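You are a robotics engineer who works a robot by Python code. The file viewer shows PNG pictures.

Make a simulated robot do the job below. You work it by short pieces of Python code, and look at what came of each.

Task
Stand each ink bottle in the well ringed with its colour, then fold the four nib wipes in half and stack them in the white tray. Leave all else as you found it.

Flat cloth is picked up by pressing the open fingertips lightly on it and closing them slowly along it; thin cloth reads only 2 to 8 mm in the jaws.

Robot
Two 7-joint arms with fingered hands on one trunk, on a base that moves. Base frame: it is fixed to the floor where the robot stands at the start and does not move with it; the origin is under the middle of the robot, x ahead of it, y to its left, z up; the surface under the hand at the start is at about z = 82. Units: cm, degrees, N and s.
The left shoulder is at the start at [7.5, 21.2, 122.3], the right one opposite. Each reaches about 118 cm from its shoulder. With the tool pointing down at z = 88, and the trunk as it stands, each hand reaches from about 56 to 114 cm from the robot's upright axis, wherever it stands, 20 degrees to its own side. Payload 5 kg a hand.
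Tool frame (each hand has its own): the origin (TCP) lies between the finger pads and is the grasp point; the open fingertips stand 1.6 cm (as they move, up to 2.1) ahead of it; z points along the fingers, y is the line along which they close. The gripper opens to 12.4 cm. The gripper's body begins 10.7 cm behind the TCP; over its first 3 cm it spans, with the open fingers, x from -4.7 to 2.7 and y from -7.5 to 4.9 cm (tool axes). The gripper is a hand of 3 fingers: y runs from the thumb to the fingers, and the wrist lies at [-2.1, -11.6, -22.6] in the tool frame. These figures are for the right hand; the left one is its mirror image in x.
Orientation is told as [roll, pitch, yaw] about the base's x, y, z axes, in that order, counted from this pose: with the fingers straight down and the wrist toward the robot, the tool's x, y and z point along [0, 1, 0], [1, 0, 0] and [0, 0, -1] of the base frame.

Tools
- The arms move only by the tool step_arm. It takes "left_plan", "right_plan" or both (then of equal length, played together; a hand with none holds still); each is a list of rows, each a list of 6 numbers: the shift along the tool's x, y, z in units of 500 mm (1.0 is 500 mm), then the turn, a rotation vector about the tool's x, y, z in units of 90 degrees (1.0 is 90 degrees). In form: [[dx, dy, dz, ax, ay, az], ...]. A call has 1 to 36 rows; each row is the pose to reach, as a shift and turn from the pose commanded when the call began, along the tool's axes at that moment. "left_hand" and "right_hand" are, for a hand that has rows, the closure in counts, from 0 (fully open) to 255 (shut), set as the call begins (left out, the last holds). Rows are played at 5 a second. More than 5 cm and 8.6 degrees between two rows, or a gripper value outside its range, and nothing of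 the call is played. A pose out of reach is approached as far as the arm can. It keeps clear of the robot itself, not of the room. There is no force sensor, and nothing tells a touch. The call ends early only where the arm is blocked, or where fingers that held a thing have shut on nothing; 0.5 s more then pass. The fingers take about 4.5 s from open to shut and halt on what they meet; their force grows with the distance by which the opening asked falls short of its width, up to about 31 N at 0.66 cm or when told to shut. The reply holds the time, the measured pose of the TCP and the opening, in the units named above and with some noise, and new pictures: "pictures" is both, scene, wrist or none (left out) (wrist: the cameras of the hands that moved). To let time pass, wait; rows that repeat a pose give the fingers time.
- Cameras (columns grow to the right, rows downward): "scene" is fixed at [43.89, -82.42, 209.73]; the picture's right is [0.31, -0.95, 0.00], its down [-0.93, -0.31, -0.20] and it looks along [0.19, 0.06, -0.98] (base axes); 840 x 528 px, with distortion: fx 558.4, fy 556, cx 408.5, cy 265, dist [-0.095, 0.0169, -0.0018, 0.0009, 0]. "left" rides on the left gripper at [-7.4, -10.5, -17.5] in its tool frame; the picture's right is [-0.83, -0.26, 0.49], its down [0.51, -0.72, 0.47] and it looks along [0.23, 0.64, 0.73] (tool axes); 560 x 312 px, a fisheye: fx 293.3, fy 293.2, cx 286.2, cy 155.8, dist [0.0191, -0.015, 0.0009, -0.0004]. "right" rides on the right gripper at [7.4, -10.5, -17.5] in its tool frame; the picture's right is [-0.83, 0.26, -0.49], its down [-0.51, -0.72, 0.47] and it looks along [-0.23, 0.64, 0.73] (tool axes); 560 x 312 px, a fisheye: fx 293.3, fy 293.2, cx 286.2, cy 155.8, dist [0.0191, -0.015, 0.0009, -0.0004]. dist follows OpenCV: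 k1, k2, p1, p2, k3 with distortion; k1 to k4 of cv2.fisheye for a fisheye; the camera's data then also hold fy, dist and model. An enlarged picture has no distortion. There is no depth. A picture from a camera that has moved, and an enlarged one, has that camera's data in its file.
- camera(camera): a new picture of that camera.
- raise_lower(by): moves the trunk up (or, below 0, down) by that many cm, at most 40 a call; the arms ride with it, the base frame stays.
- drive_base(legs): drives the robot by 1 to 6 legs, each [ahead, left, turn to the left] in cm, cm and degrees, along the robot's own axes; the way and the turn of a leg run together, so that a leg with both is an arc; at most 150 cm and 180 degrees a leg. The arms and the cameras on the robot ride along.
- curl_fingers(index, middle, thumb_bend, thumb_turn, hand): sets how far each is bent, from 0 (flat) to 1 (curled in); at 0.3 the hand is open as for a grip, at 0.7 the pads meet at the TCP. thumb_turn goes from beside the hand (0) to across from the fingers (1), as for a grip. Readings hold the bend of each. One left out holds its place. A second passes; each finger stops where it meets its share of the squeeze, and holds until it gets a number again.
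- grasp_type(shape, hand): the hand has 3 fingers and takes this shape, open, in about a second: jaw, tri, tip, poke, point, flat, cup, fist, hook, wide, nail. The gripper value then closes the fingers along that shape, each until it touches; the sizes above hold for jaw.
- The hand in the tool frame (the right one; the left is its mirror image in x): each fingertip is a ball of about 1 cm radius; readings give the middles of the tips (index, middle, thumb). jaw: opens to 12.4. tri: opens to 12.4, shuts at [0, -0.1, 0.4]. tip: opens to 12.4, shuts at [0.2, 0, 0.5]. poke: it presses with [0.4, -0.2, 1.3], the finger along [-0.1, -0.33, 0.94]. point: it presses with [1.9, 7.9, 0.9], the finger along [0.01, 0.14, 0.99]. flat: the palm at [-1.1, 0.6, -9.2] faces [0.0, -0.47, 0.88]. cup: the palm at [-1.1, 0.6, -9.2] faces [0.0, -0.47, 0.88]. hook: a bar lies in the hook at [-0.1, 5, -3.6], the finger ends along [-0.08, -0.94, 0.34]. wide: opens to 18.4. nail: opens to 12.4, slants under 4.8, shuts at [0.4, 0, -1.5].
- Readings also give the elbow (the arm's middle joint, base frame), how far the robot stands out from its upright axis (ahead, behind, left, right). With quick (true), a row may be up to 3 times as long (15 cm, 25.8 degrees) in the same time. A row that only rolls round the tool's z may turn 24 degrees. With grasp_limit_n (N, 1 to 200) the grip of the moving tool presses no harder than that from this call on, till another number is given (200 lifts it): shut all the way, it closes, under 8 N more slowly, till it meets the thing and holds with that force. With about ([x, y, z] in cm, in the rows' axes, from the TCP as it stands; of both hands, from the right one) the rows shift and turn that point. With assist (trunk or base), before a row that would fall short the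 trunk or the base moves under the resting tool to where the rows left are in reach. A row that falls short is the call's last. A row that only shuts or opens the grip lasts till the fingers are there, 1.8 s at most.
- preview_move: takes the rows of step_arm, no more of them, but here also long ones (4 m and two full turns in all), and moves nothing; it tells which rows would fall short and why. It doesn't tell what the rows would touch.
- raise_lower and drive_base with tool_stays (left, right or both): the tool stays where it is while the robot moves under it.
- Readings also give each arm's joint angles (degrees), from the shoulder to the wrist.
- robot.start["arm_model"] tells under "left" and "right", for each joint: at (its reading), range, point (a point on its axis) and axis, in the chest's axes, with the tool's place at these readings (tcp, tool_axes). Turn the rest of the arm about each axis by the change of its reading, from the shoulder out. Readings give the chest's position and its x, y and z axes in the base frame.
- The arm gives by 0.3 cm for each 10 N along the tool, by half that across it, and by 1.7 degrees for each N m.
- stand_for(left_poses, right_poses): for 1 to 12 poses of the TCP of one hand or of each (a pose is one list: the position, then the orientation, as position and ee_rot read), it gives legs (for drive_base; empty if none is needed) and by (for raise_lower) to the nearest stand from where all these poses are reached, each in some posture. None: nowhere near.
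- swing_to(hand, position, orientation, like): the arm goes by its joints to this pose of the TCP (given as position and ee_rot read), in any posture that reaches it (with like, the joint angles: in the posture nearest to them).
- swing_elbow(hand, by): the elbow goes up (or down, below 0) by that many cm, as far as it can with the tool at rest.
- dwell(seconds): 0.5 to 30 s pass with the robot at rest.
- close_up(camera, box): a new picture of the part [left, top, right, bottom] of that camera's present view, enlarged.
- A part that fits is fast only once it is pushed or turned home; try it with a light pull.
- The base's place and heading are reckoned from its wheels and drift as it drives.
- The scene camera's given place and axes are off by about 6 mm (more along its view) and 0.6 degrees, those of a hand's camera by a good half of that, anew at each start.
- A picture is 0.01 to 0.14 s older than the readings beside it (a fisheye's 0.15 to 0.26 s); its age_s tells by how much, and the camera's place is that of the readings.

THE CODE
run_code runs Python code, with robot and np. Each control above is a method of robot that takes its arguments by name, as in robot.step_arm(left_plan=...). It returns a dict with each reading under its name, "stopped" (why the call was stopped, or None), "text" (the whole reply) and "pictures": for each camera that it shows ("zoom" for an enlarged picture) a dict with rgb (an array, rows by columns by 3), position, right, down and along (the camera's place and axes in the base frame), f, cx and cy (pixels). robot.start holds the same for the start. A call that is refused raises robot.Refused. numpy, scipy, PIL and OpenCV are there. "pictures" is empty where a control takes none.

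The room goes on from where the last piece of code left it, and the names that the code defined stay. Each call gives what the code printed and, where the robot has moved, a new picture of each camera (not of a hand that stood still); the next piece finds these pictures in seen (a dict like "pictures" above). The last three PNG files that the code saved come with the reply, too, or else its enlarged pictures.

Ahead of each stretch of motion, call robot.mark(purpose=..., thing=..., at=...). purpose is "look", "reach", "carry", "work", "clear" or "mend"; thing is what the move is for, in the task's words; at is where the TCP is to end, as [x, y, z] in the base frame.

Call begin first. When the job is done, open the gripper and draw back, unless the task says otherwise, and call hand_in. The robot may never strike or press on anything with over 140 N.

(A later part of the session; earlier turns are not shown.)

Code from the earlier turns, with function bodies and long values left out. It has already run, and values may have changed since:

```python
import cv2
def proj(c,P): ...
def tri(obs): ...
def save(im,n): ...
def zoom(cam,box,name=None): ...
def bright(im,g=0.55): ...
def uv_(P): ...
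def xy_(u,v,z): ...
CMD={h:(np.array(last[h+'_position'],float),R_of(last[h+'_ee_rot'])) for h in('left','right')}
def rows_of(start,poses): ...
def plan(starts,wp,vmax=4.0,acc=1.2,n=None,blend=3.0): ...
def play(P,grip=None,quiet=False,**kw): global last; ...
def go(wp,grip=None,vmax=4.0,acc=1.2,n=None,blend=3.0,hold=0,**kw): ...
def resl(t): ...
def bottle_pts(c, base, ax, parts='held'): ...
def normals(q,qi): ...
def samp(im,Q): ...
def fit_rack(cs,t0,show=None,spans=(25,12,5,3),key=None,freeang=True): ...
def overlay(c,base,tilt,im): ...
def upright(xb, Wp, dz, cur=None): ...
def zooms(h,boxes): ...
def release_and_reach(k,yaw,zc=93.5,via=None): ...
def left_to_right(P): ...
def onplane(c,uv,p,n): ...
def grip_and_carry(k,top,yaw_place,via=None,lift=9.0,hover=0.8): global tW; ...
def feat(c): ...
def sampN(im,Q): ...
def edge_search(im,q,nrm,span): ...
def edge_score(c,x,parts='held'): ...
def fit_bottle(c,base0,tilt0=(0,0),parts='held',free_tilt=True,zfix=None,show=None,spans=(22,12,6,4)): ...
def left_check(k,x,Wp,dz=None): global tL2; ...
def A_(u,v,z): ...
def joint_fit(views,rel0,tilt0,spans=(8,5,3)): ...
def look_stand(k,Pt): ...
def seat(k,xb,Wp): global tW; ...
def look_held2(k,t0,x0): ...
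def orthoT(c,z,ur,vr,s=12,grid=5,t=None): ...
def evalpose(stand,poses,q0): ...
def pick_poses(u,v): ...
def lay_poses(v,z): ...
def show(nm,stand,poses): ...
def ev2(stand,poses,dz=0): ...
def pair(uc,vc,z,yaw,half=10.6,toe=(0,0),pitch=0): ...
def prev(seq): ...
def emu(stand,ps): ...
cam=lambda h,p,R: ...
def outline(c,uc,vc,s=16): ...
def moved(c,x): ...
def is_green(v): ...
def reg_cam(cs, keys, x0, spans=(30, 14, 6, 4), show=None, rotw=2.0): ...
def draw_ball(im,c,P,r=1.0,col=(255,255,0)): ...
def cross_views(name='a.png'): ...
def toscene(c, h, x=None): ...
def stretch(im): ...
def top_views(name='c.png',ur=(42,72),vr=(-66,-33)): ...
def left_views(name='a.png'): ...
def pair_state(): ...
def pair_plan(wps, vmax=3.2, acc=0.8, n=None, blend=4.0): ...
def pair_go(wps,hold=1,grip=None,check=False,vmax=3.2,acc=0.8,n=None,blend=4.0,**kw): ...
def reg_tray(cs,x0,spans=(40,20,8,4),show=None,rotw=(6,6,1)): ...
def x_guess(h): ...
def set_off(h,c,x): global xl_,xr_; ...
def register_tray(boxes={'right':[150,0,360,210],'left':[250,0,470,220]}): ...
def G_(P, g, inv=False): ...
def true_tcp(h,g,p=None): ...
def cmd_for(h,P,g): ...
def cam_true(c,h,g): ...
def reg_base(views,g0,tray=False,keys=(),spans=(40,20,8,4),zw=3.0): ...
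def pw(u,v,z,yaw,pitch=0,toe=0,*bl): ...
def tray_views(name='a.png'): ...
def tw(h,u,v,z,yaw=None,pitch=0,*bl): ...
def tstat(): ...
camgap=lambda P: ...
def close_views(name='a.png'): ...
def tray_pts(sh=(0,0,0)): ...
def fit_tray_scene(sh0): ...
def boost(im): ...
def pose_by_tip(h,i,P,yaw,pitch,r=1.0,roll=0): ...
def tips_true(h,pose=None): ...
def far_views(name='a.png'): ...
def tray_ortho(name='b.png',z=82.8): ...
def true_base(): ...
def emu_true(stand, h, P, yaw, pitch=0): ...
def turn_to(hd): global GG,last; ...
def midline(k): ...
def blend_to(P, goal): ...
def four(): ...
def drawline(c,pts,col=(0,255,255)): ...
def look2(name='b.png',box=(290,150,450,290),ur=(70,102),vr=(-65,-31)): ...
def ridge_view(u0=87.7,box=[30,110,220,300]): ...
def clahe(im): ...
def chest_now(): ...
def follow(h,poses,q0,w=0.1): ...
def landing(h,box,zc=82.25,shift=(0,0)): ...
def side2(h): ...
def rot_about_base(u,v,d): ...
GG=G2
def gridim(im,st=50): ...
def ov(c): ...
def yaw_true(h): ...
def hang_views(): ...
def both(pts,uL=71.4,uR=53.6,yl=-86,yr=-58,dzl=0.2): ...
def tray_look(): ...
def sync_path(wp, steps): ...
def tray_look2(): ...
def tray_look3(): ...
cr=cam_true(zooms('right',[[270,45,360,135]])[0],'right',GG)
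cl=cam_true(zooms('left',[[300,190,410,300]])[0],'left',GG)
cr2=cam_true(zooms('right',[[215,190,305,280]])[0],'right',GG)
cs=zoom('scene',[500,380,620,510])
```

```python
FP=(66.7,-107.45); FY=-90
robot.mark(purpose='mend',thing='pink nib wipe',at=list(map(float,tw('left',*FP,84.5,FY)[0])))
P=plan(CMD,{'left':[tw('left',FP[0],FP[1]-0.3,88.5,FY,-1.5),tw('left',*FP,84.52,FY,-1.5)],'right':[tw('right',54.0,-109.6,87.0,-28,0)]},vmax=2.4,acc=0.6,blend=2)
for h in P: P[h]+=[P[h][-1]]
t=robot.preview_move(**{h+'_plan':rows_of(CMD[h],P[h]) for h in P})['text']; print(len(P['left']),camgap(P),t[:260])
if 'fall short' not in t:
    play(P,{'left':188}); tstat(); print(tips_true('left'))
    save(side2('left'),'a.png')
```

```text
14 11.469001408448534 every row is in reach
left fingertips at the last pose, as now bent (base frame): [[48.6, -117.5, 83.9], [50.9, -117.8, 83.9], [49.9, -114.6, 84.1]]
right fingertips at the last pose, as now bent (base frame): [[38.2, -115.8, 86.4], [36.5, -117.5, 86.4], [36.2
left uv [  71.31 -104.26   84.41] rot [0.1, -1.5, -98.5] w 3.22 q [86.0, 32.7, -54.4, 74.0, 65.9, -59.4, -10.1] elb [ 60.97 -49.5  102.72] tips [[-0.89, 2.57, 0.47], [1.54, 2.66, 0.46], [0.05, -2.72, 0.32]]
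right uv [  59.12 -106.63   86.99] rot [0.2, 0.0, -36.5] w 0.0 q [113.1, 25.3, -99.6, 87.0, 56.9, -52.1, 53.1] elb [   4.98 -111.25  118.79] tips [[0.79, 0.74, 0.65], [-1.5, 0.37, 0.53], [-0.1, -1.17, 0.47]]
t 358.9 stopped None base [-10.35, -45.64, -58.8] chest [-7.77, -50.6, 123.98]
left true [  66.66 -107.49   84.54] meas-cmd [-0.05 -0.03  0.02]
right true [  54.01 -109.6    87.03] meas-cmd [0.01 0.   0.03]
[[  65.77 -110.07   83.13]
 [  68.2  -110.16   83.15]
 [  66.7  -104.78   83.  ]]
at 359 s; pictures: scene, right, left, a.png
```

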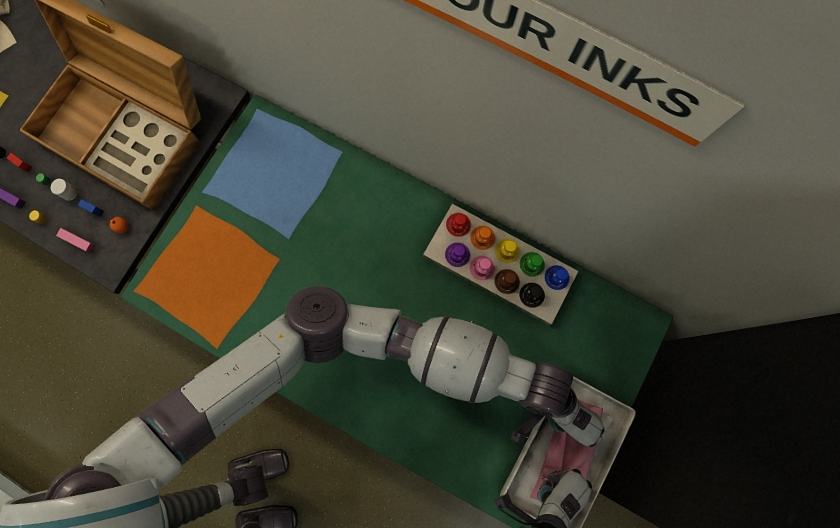

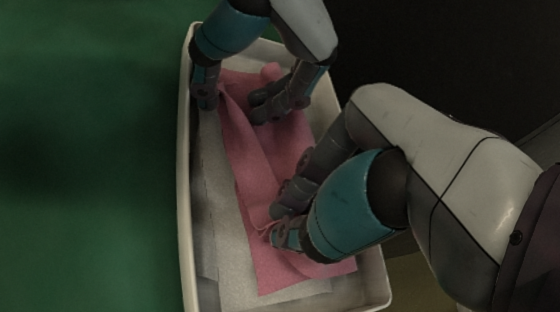

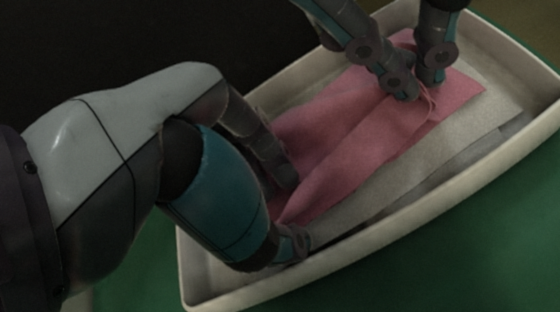

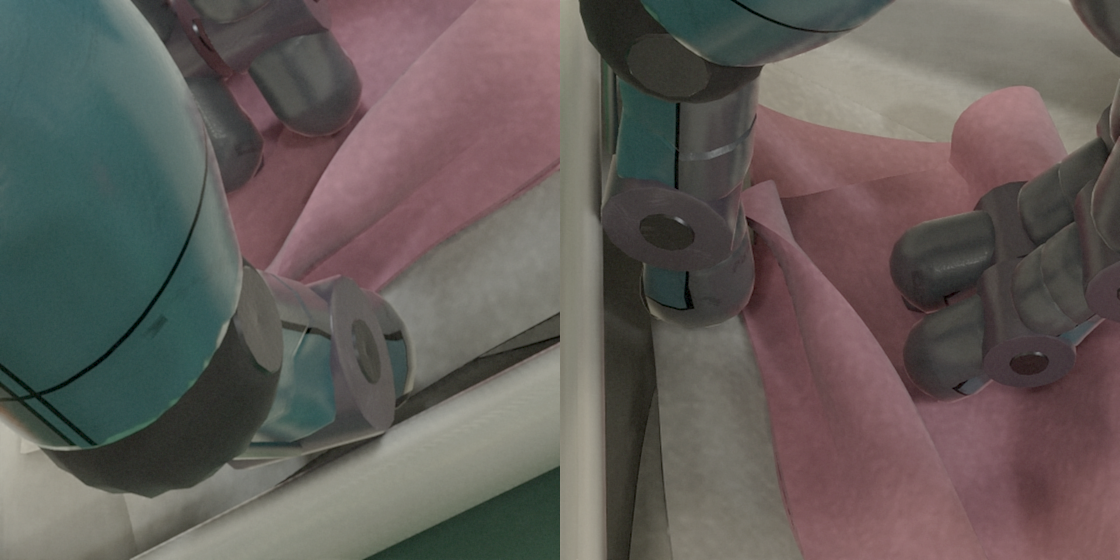

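```python
go({'left':[tw('left',*FP,84.5,FY,-1.5)]},grip={'left':255},n=1,hold=1,grasp_limit_n=10); tstat()
A=side2('left')
go({'left':[tw('left',FP[0]+0.5,FP[1]-1.0,87.3,FY,0)]},vmax=0.9,acc=0.4,hold=1); tstat()
save(np.vstack([A,side2('left')]),'a.png')
```

```text
left uv [  71.3  -104.22   84.44] rot [0.1, -1.5, -98.5] w 0.0 q [86.0, 32.8, -54.4, 74.1, 66.0, -59.4, -10.1] elb [ 61.06 -49.47 102.69] tips [[-0.84, 0.32, 0.51], [1.5, 0.16, 0.46], [0.08, -1.52, 0.52]]
t 361.4 stopped None base [-10.35, -45.63, -58.8] chest [-7.78, -50.59, 123.98]
left true [  66.65 -107.45   84.57] meas-cmd [-0.05  0.01  0.07]
right true [  54.01 -109.58   87.04] meas-cmd [0.01 0.02 0.04]
left uv [  71.82 -105.21   87.18] rot [-0.2, 0.0, -98.5] w 0.0 q [88.8, 31.3, -54.2, 71.8, 66.7, -62.9, -10.4] elb [ 61.22 -51.3  104.29] tips [[-0.84, 0.32, 0.51], [1.56, 0.19, 0.46], [0.08, -1.52, 0.52]]
t 363.0 stopped None base [-10.36, -45.64, -58.8] chest [-7.76, -50.59, 123.98]
left true [  67.13 -108.47   87.31] meas-cmd [-0.08 -0.01  0.01]
right true [  54.02 -109.57   87.03] meas-cmd [0.02 0.02 0.03]
at 363 s; pictures: scene, left, a.png
```

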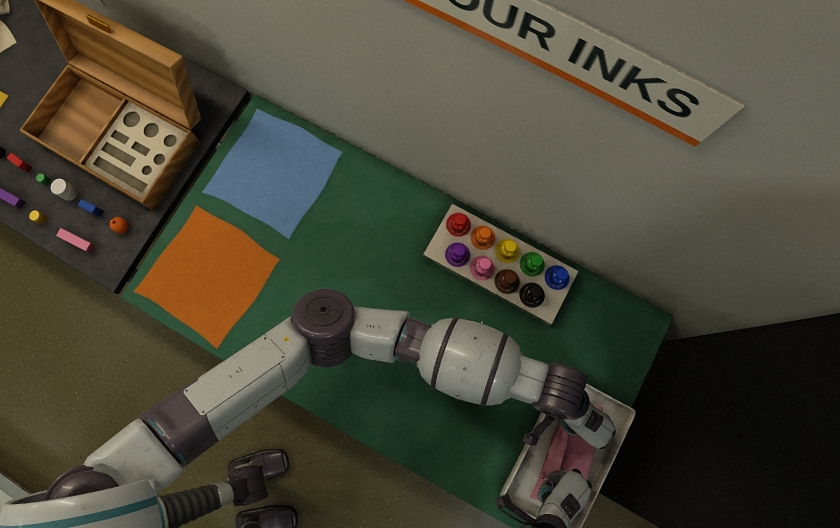

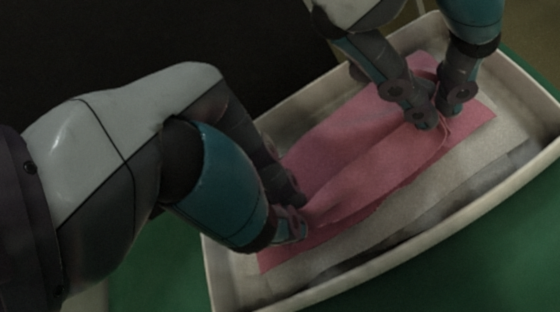

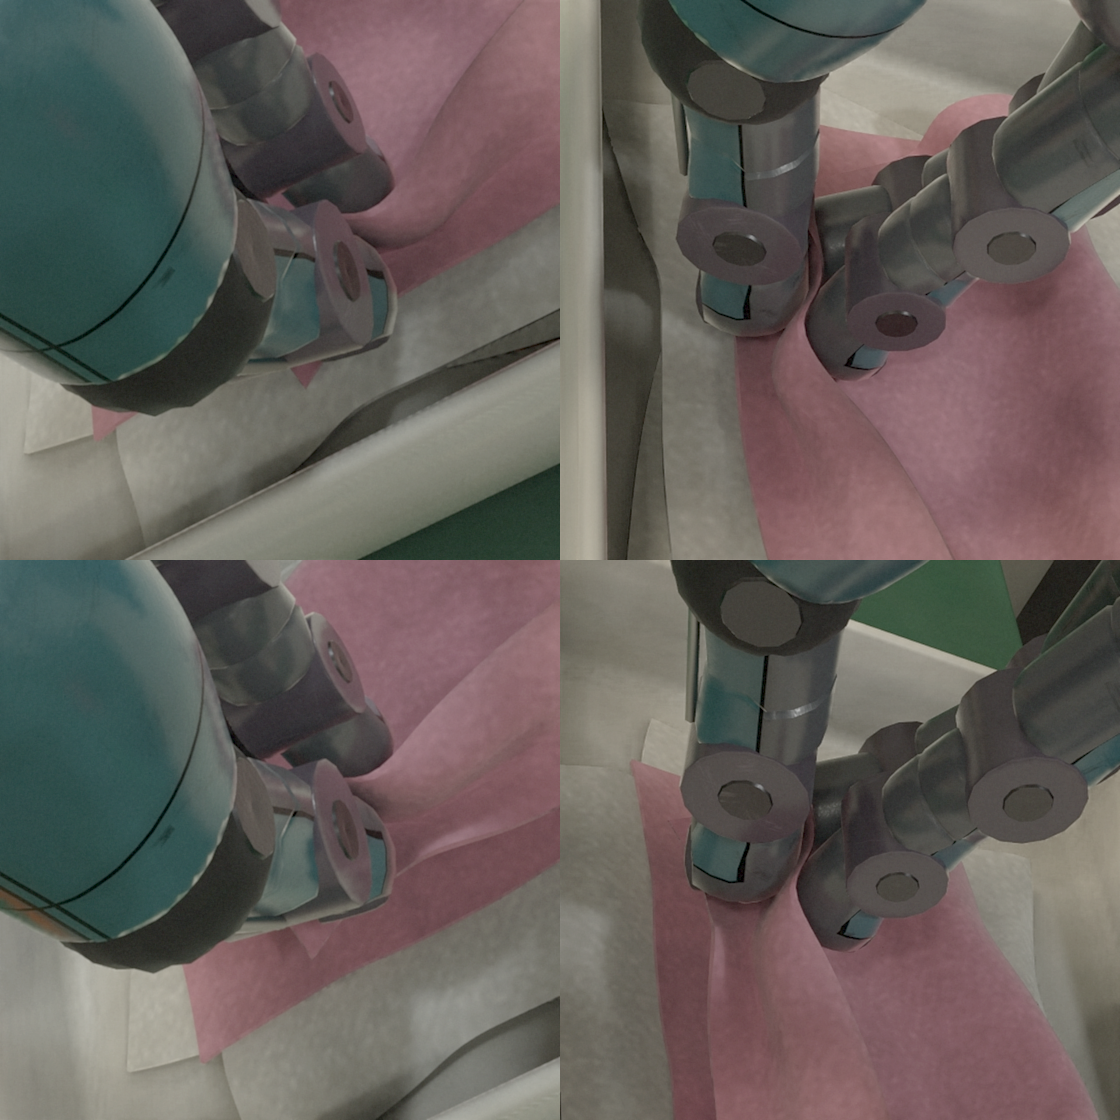

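```python
wp={'left':[tw('left',68.3,-112.5,93.5,-90),tw('left',69.0,-111,101,-90),tw('left',69.3,-107.5,108.5,-90),tw('left',69.3,-99.5,110.3,-90)],
    'right':[tw('right',54.2,-113,93.3,-40),tw('right',54.3,-111.3,101,-48),tw('right',54.3,-107.5,108.3,-50),tw('right',54.3,-99.5,110.0,-50)]}
P=sync_path(wp,[5,5,5,6])
for h in P: P[h]+=[P[h][-1]]
t=robot.preview_move(**{h+'_plan':rows_of(CMD[h],P[h]) for h in P})['text']; print(len(P['left']),camgap(P),t[:160])
if 'fall short' not in t:
    robot.mark(purpose='mend',thing='pink nib wipe',at=list(map(float,P['right'][-1][0])))
    play(P); tstat(); cr,cl,cs=hang_views()
```

```text
22 8.553859379404441 every row is in reach
left fingertips at the last pose, as now bent (base frame): [[52.6, -108.8, 109.7], [55.0, -109.1, 109.7], [53.7, -107.2, 109.7]]
right fi
left uv [ 73.51 -96.16 110.23] rot [-0.1, -0.1, -98.4] w 0.0 q [99.9, 40.8, -47.9, 83.8, 75.1, -80.5, -5.6] elb [ 65.54 -45.73 113.5 ] tips [[-0.84, 0.32, 0.51], [1.56, 0.19, 0.46], [0.08, -1.52, 0.52]]
right uv [ 58.97 -96.51 110.04] rot [-0.2, 0.2, -58.4] w 0.0 q [129.1, 18.8, -92.3, 96.6, 64.5, -82.6, 79.5] elb [   9.67 -108.49  131.9 ] tips [[0.79, 0.74, 0.65], [-1.5, 0.37, 0.53], [-0.1, -1.17, 0.47]]
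t 367.6 stopped None base [-10.35, -45.63, -58.8] chest [-7.74, -50.6, 123.94]
left true [ 69.23 -99.51 110.36] meas-cmd [-0.07  0.    0.06]
right true [ 54.33 -99.49 110.08] meas-cmd [0.03 0.01 0.08]
at 369 s; pictures: scene, right, left, a.png, b.png
```

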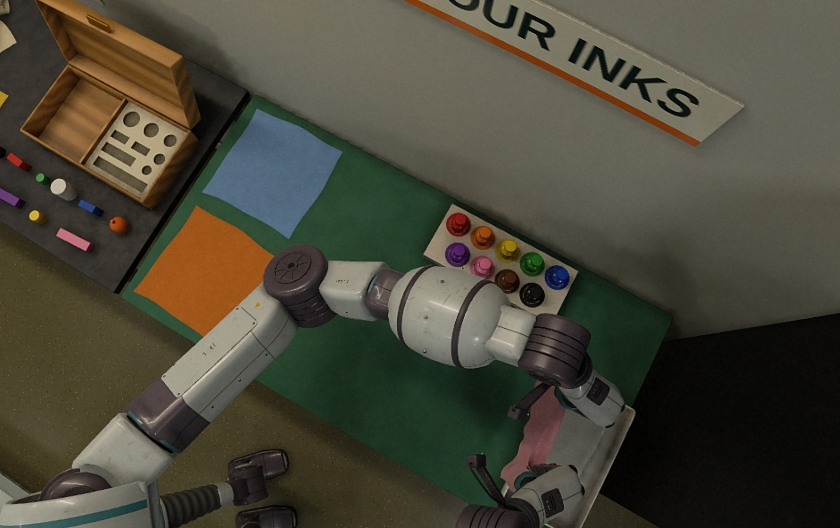

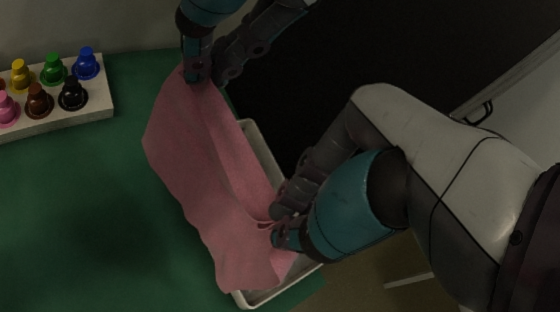

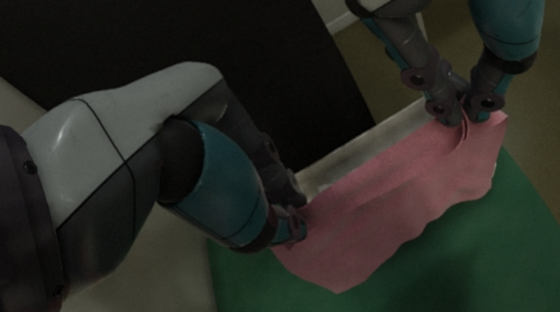

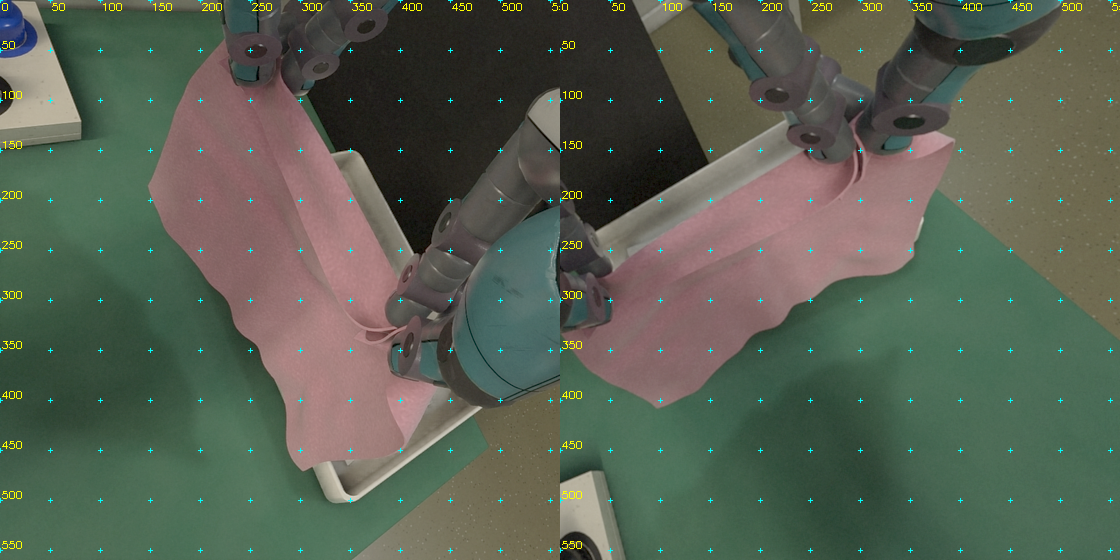

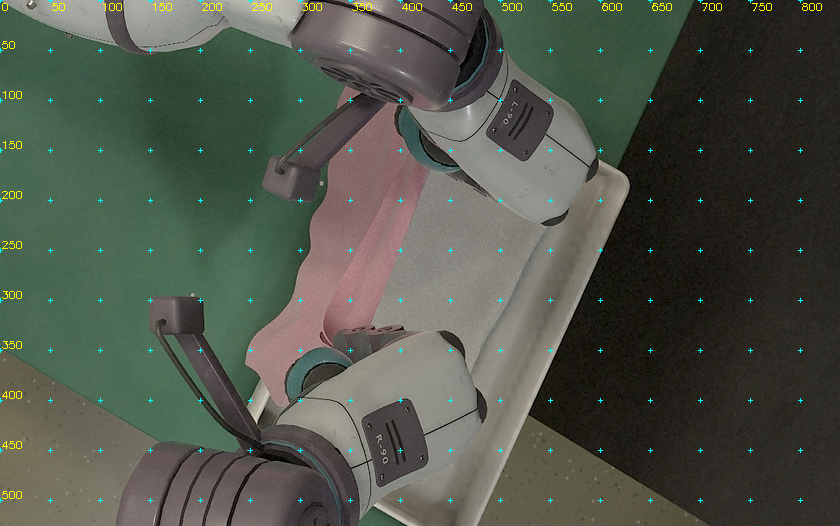

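```python
for nm,obs in (('far-bottom',[(cr,(148,188)),(cl,(97,408))]),('near-bottom',[(cr,(302,470)),(cl,(352,262)),(cs,(246,365))]),('near kink',[(cr,(405,448)),(cl,(394,141)),(cs,(280,405))]),('mid',[(cr,(240,332)),(cl,(215,327)),(cs,(290,300))])):
    X,e=tri(obs); print(nm,uv_(X),e)
za,=zooms('right',[[150,40,350,300]]); zb,=zooms('left',[[270,70,520,290]])
save(np.hstack([clahe(za['rgb']),clahe(zb['rgb'])]),'a.png')
cs2=zoom('scene',[470,350,650,528]); save(clahe(orthoT(cs2,82.8,(44,79),(-122,-98),18)),'b.png')
```

```text
far-bottom [ 74.73 -96.75  88.49] [0.08, 0.08]
near-bottom [ 50.07 -99.13  88.81] [0.26, 0.29, 0.24]
near kink [ 50.21 -98.47 105.8 ] [0.26, 0.06, 0.22]
mid [ 59.14 -96.71  98.25] [0.66, 2.89, 3.16]
at 369 s; pictures: a.png, b.png
```

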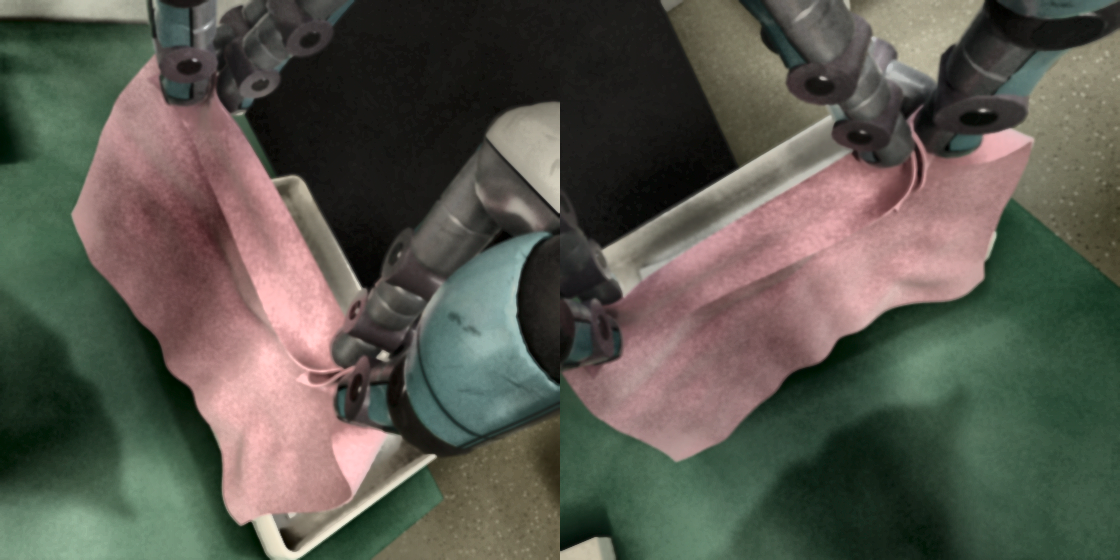

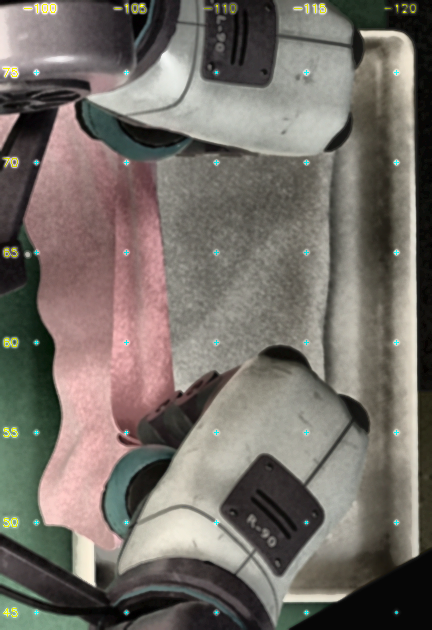

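```python
cl=cam_true(zooms('left',[[240,180,350,290]])[0],'left',GG); cr=cam_true(zooms('right',[[140,35,250,145]])[0],'right',GG)
def mk(c,pts):
    im=gridim(clahe(c['rgb']))
    for p in proj(c,np.array([xy_(*x) for x in pts])): cv2.circle(im,(int(p[0]),int(p[1])),3,(0,255,0),-1)
    return im
pp=[(74.7,-98.5,z) for z in range(90,111,2)]+[(u,-99,108) for u in (70,71,72,73,74)]
save(np.hstack([mk(cr,pp),mk(cl,pp)]),'a.png')
```

```text
at 369 s; pictures: a.png
```

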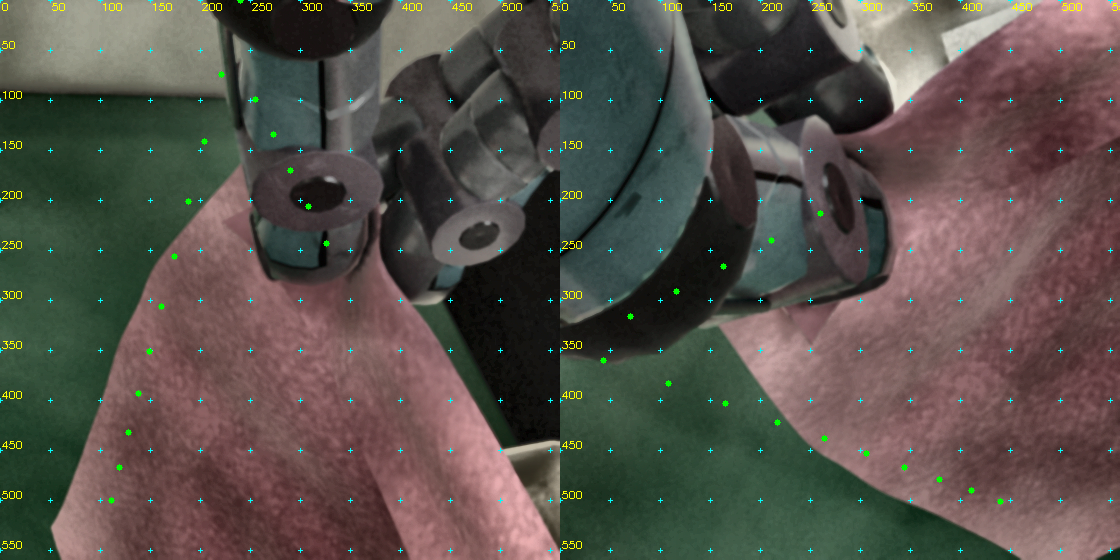

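```python
def both2(pts,uL,uR,yl,yr,dzl=0.2):
    return {'left':[tw('left',uL,v,z+dzl,yl) for v,z in pts],'right':[tw('right',uR,v,z,yr) for v,z in pts]}
P=plan(CMD,both2([(-100,104.6),(-104,100.3),(-110,96.3),(-115,93.8)],69.3,53.4,-90,-45),vmax=1.7,acc=0.4,blend=3)
for h in P: P[h]+=[P[h][-1]]
t=robot.preview_move(**{h+'_plan':rows_of(CMD[h],P[h]) for h in P})['text']; print(len(P['left']),camgap(P),t[:100])
if 'fall short' not in t:
    robot.mark(purpose='carry',thing='pink nib wipe',at=list(map(float,P['right'][-1][0])))
    play(P); tstat(); cr,cl,cs=tray_look()
```

```text
20 8.639790714781409 every row is in reach
left fingertips at the last pose, as now bent (base frame): [[50.3, -124.2, 93
left uv [  74.14 -111.78   93.87] rot [-0.2, 0.0, -98.4] w 0.0 q [98.0, 23.0, -54.3, 57.3, 68.7, -65.7, -15.4] elb [ 59.95 -59.29 109.38] tips [[-0.84, 0.32, 0.51], [1.56, 0.19, 0.46], [0.08, -1.52, 0.52]]
right uv [  58.78 -111.98   93.75] rot [0.1, 0.1, -53.7] w 0.0 q [118.3, 25.2, -98.5, 84.9, 57.7, -62.5, 65.2] elb [   5.35 -111.39  122.59] tips [[0.79, 0.74, 0.65], [-1.5, 0.37, 0.53], [-0.08, -1.17, 0.48]]
t 373.0 stopped None base [-10.35, -45.63, -58.8] chest [-7.73, -50.6, 123.84]
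left true [  69.14 -115.14   94.  ] meas-cmd [-0.18 -0.11 -0.  ]
right true [  53.43 -114.92   93.79] meas-cmd [ 0.04  0.07 -0.01]
at 373 s; pictures: scene, right, left, a.png, b.png
```

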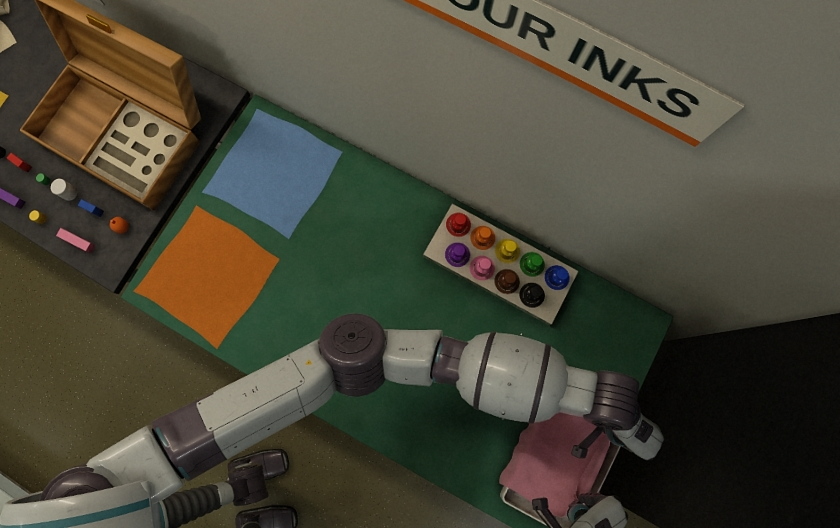

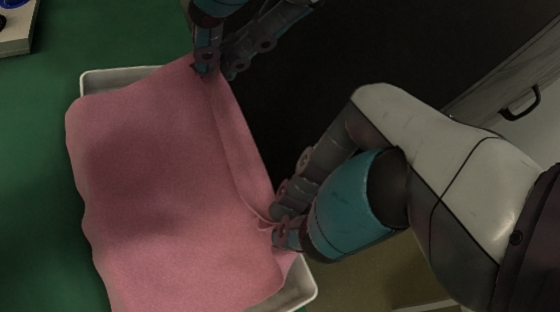

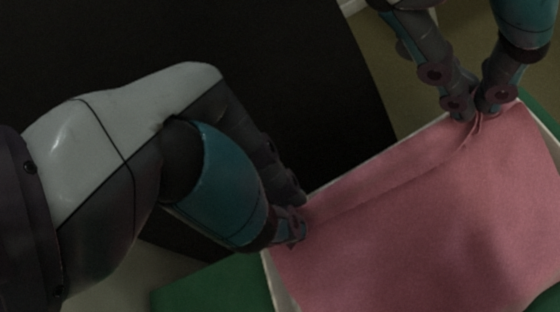

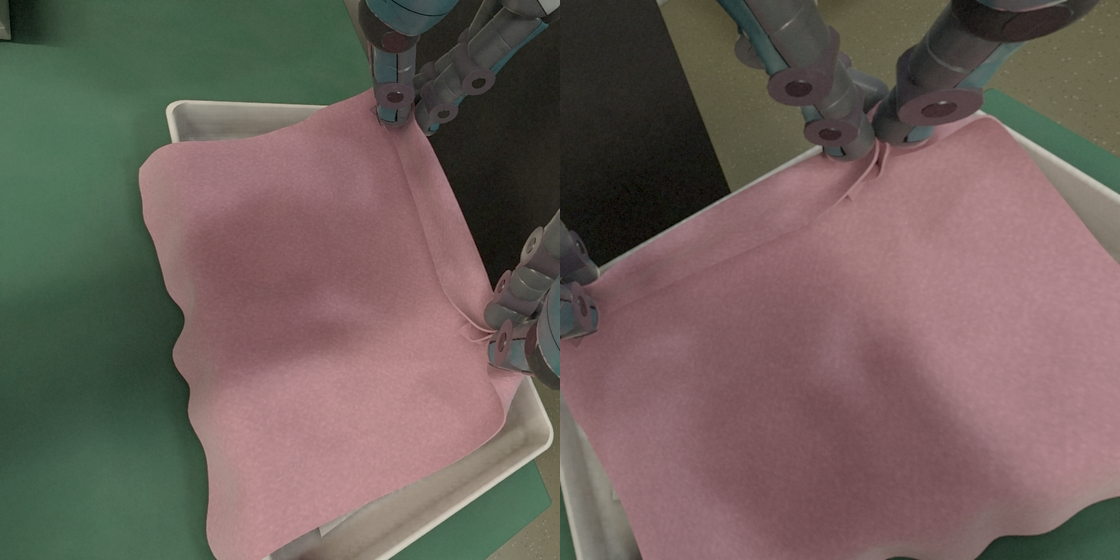

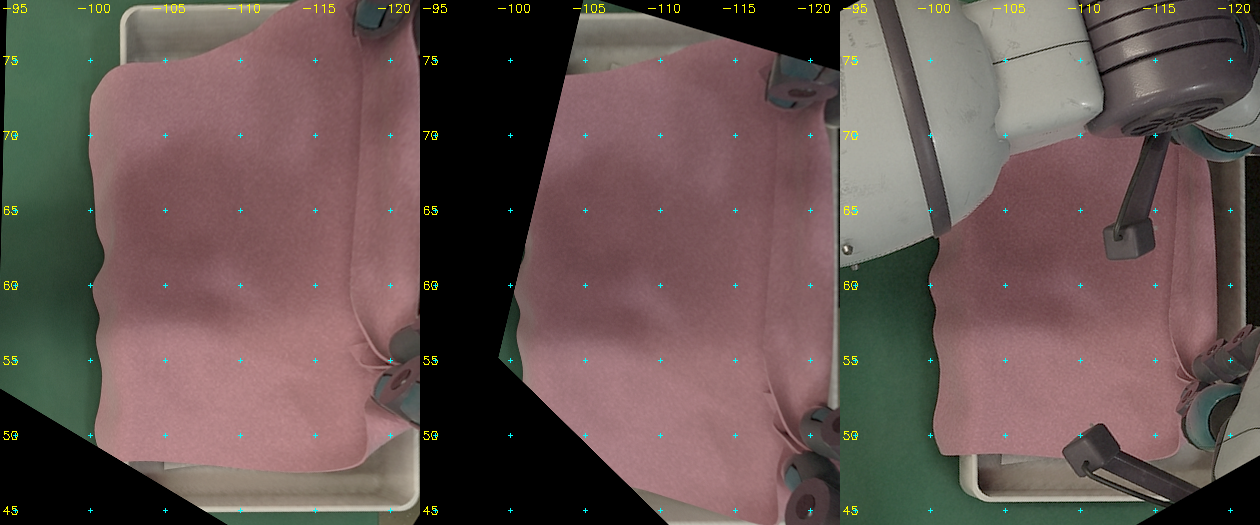

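```python
P=plan(CMD,both2([(-118.4,93.6)],69.3,53.4,-90,-45),vmax=0.8,acc=0.3)
for h in P: P[h]+=[P[h][-1]]
play(P); tstat(); cr,cl,cs=tray_look()
```

```text
left uv [  74.3  -115.1    93.62] rot [-0.2, 0.1, -98.4] w 0.0 q [100.2, 18.0, -54.2, 48.7, 68.6, -64.5, -18.8] elb [ 58.07 -63.23 110.68] tips [[-0.84, 0.32, 0.51], [1.56, 0.19, 0.46], [0.08, -1.52, 0.52]]
right uv [  58.93 -115.34   93.63] rot [0.1, 0.1, -53.6] w 0.0 q [117.6, 25.4, -97.7, 80.7, 59.1, -60.6, 60.7] elb [   5.15 -111.43  122.1 ] tips [[0.79, 0.74, 0.65], [-1.5, 0.37, 0.53], [-0.08, -1.17, 0.48]]
t 374.9 stopped None base [-10.36, -45.63, -58.8] chest [-7.74, -50.61, 123.84]
left true [  69.15 -118.46   93.75] meas-cmd [-0.16 -0.04 -0.05]
right true [  53.42 -118.29   93.67] meas-cmd [0.04 0.11 0.07]
at 375 s; pictures: scene, right, left, a.png, b.png
```

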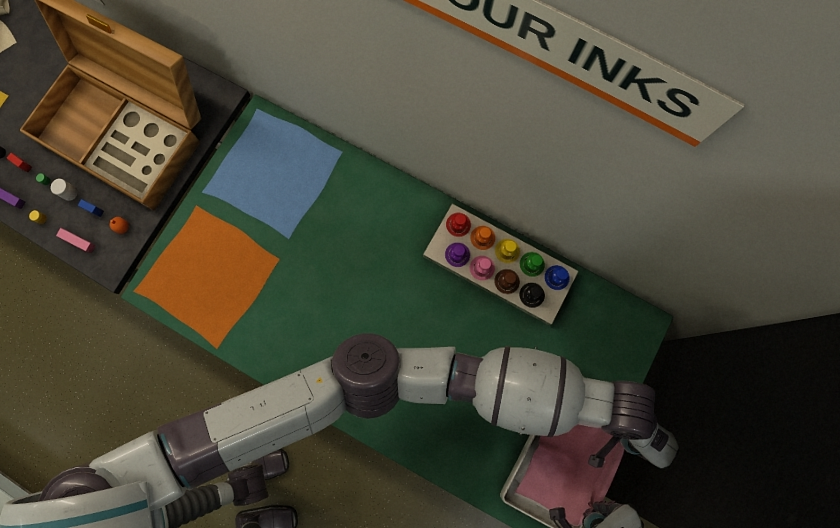

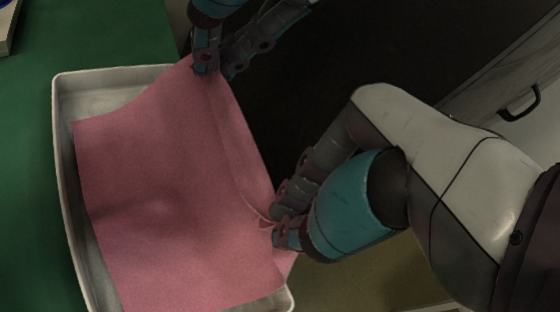

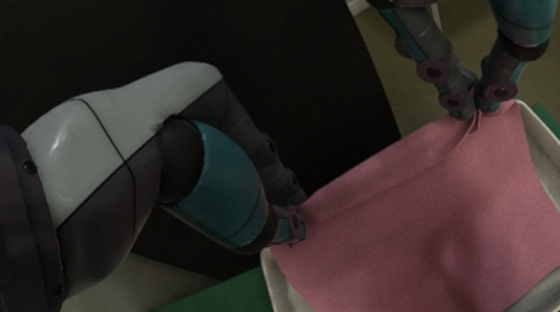

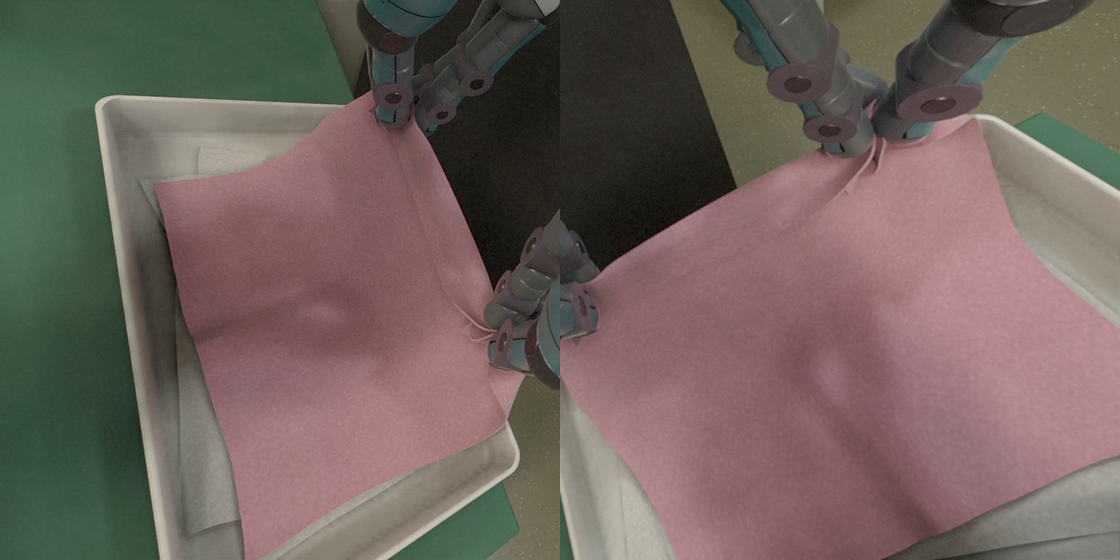

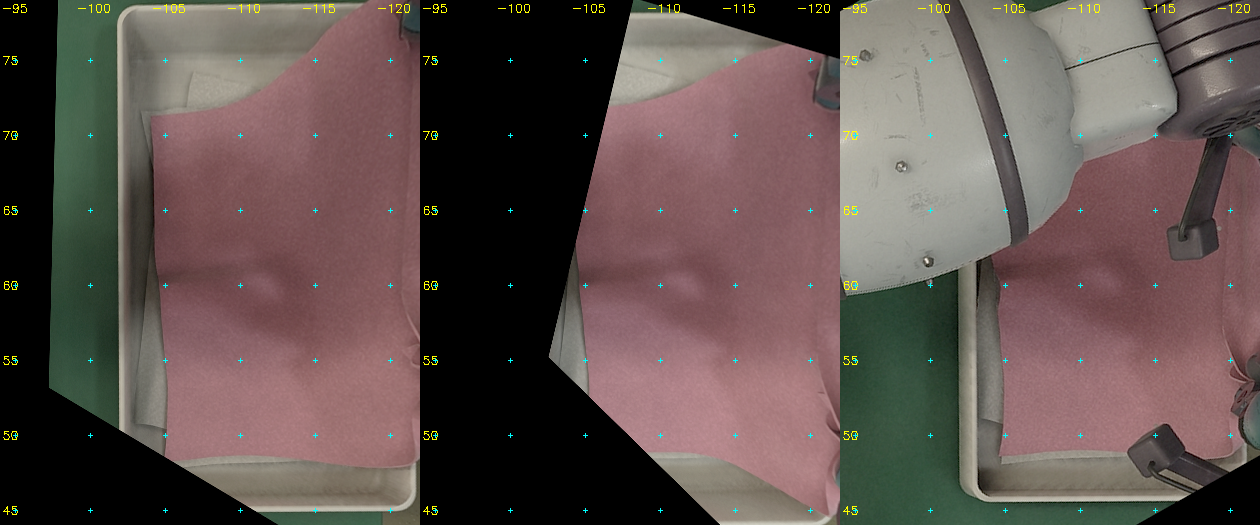

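```python
wp={'left':[tw('left',69.1,-115.8,93.9,-90),tw('left',68.6,-112.1,91.0,-90),tw('left',68.2,-109.0,88.2,-90),tw('left',68.1,-107.7,86.0,-90)],
    'right':[tw('right',53.1,-115.8,93.7,-40,0),tw('right',52.6,-112.2,90.8,-25,4),tw('right',52.2,-109.0,88.1,-10,9),tw('right',52.1,-107.7,86.1,-2,12)]}
P=sync_path(wp,[3,4,4,3])
for h in P: P[h]+=[P[h][-1]]
t=robot.preview_move(**{h+'_plan':rows_of(CMD[h],P[h]) for h in P})['text']; print(len(P['left']),camgap(P),t[:100])
if 'fall short' not in t:
    robot.mark(purpose='work',thing='pink nib wipe',at=list(map(float,P['right'][-1][0])))
    play(P); tstat(); cr,cl,cs=tray_look2()
```

```text
15 10.613182353036166 every row is in reach
left fingertips at the last pose, as now bent (base frame): [[50.2, -116.7, 85
left uv [  72.6  -104.47   85.86] rot [0.1, 0.1, -98.4] w 0.0 q [88.2, 31.9, -54.4, 71.4, 66.9, -62.0, -11.4] elb [ 61.32 -50.63 103.78] tips [[-0.84, 0.32, 0.51], [1.56, 0.19, 0.46], [0.08, -1.52, 0.52]]
right uv [  57.21 -104.76   86.11] rot [0.1, 11.7, -10.9] w 0.0 q [113.3, 22.7, -98.1, 79.2, 83.0, -54.5, 10.9] elb [   7.08 -110.43  118.71] tips [[0.79, 0.74, 0.65], [-1.5, 0.37, 0.53], [-0.08, -1.17, 0.48]]
t 378.1 stopped None base [-10.36, -45.63, -58.8] chest [-7.75, -50.62, 123.87]
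left true [  67.94 -107.76   85.99] meas-cmd [-0.17 -0.04 -0.01]
right true [  52.19 -107.65   86.15] meas-cmd [0.1  0.04 0.05]
at 378 s; pictures: scene, right, left, a.png, b.png
```

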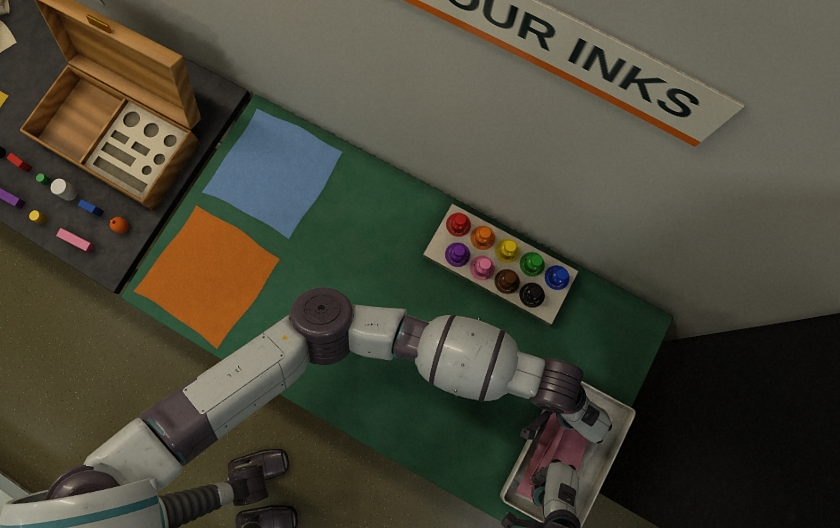

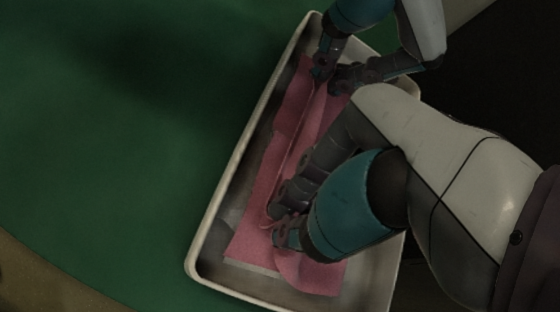

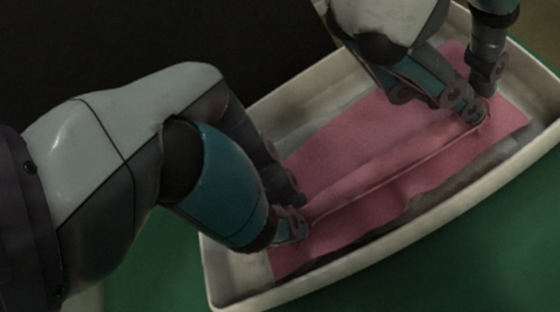

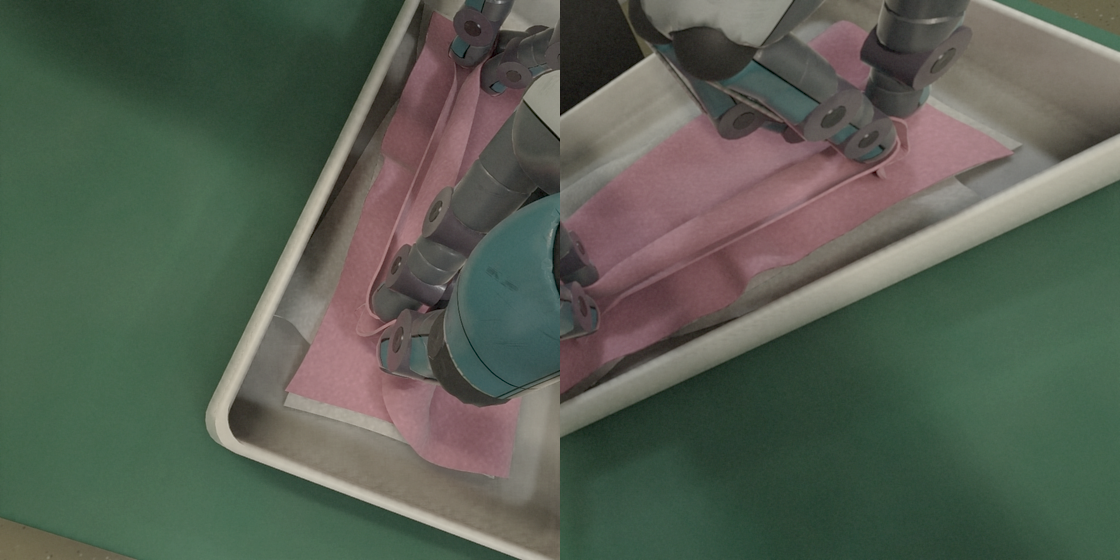

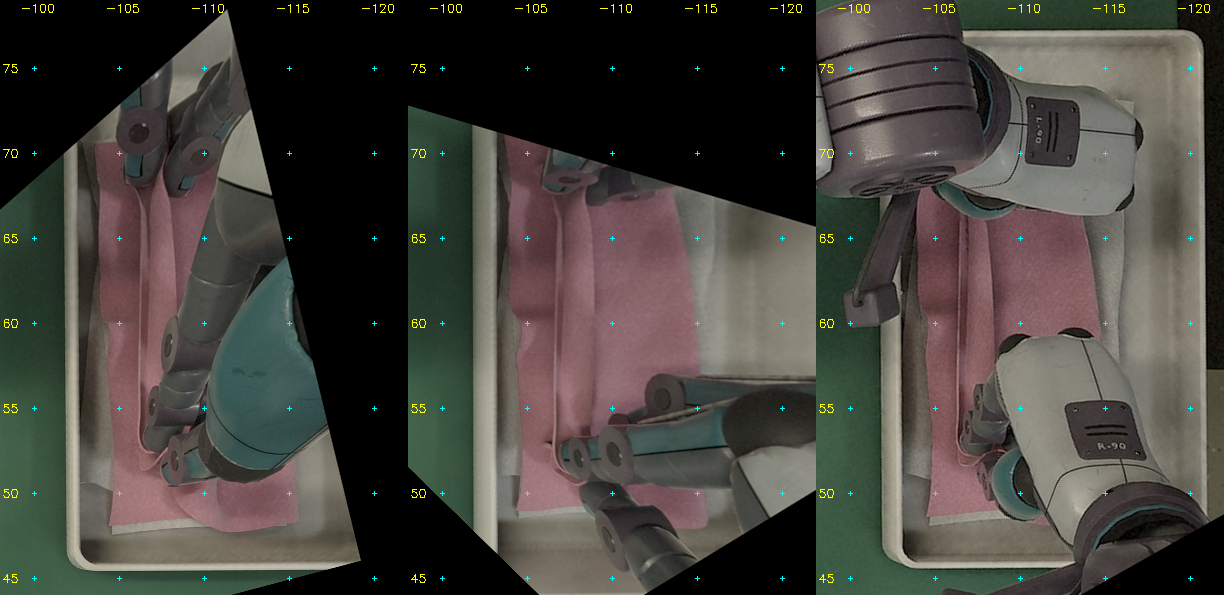

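```python
P=sync_path({'left':[tw('left',68.2,-106.6,85.7,-90,6),tw('left',68.2,-106.3,85.0,-90,9)],'right':[tw('right',52.0,-106.3,85.8,0,10),tw('right',52.0,-105.9,85.0,0,8)]},[3,3])
for h in P: P[h]+=[P[h][-1]]
play(P); tstat(); cr,cl,cs=tray_look2()
```

```text
left uv [  72.63 -103.11   84.87] rot [0.0, 8.8, -98.8] w 0.0 q [91.1, 29.8, -57.0, 67.4, 66.7, -69.4, -11.6] elb [ 61.15 -52.94 105.2 ] tips [[-0.84, 0.32, 0.51], [1.56, 0.19, 0.46], [0.08, -1.52, 0.52]]
right uv [  57.02 -103.     85.11] rot [0.2, 8.0, -8.8] w 0.0 q [111.8, 24.4, -97.7, 83.2, 79.8, -50.6, 12.0] elb [   5.64 -110.92  117.6 ] tips [[0.79, 0.74, 0.65], [-1.5, 0.37, 0.53], [-0.08, -1.17, 0.48]]
t 379.6 stopped None base [-10.35, -45.64, -58.8] chest [-7.73, -50.61, 123.87]
left true [  68.03 -106.4    85.  ] meas-cmd [-0.18 -0.08 -0.  ]
right true [  52.09 -105.87   85.15] meas-cmd [0.09 0.02 0.15]
at 380 s; pictures: scene, right, left, a.png, b.png
```

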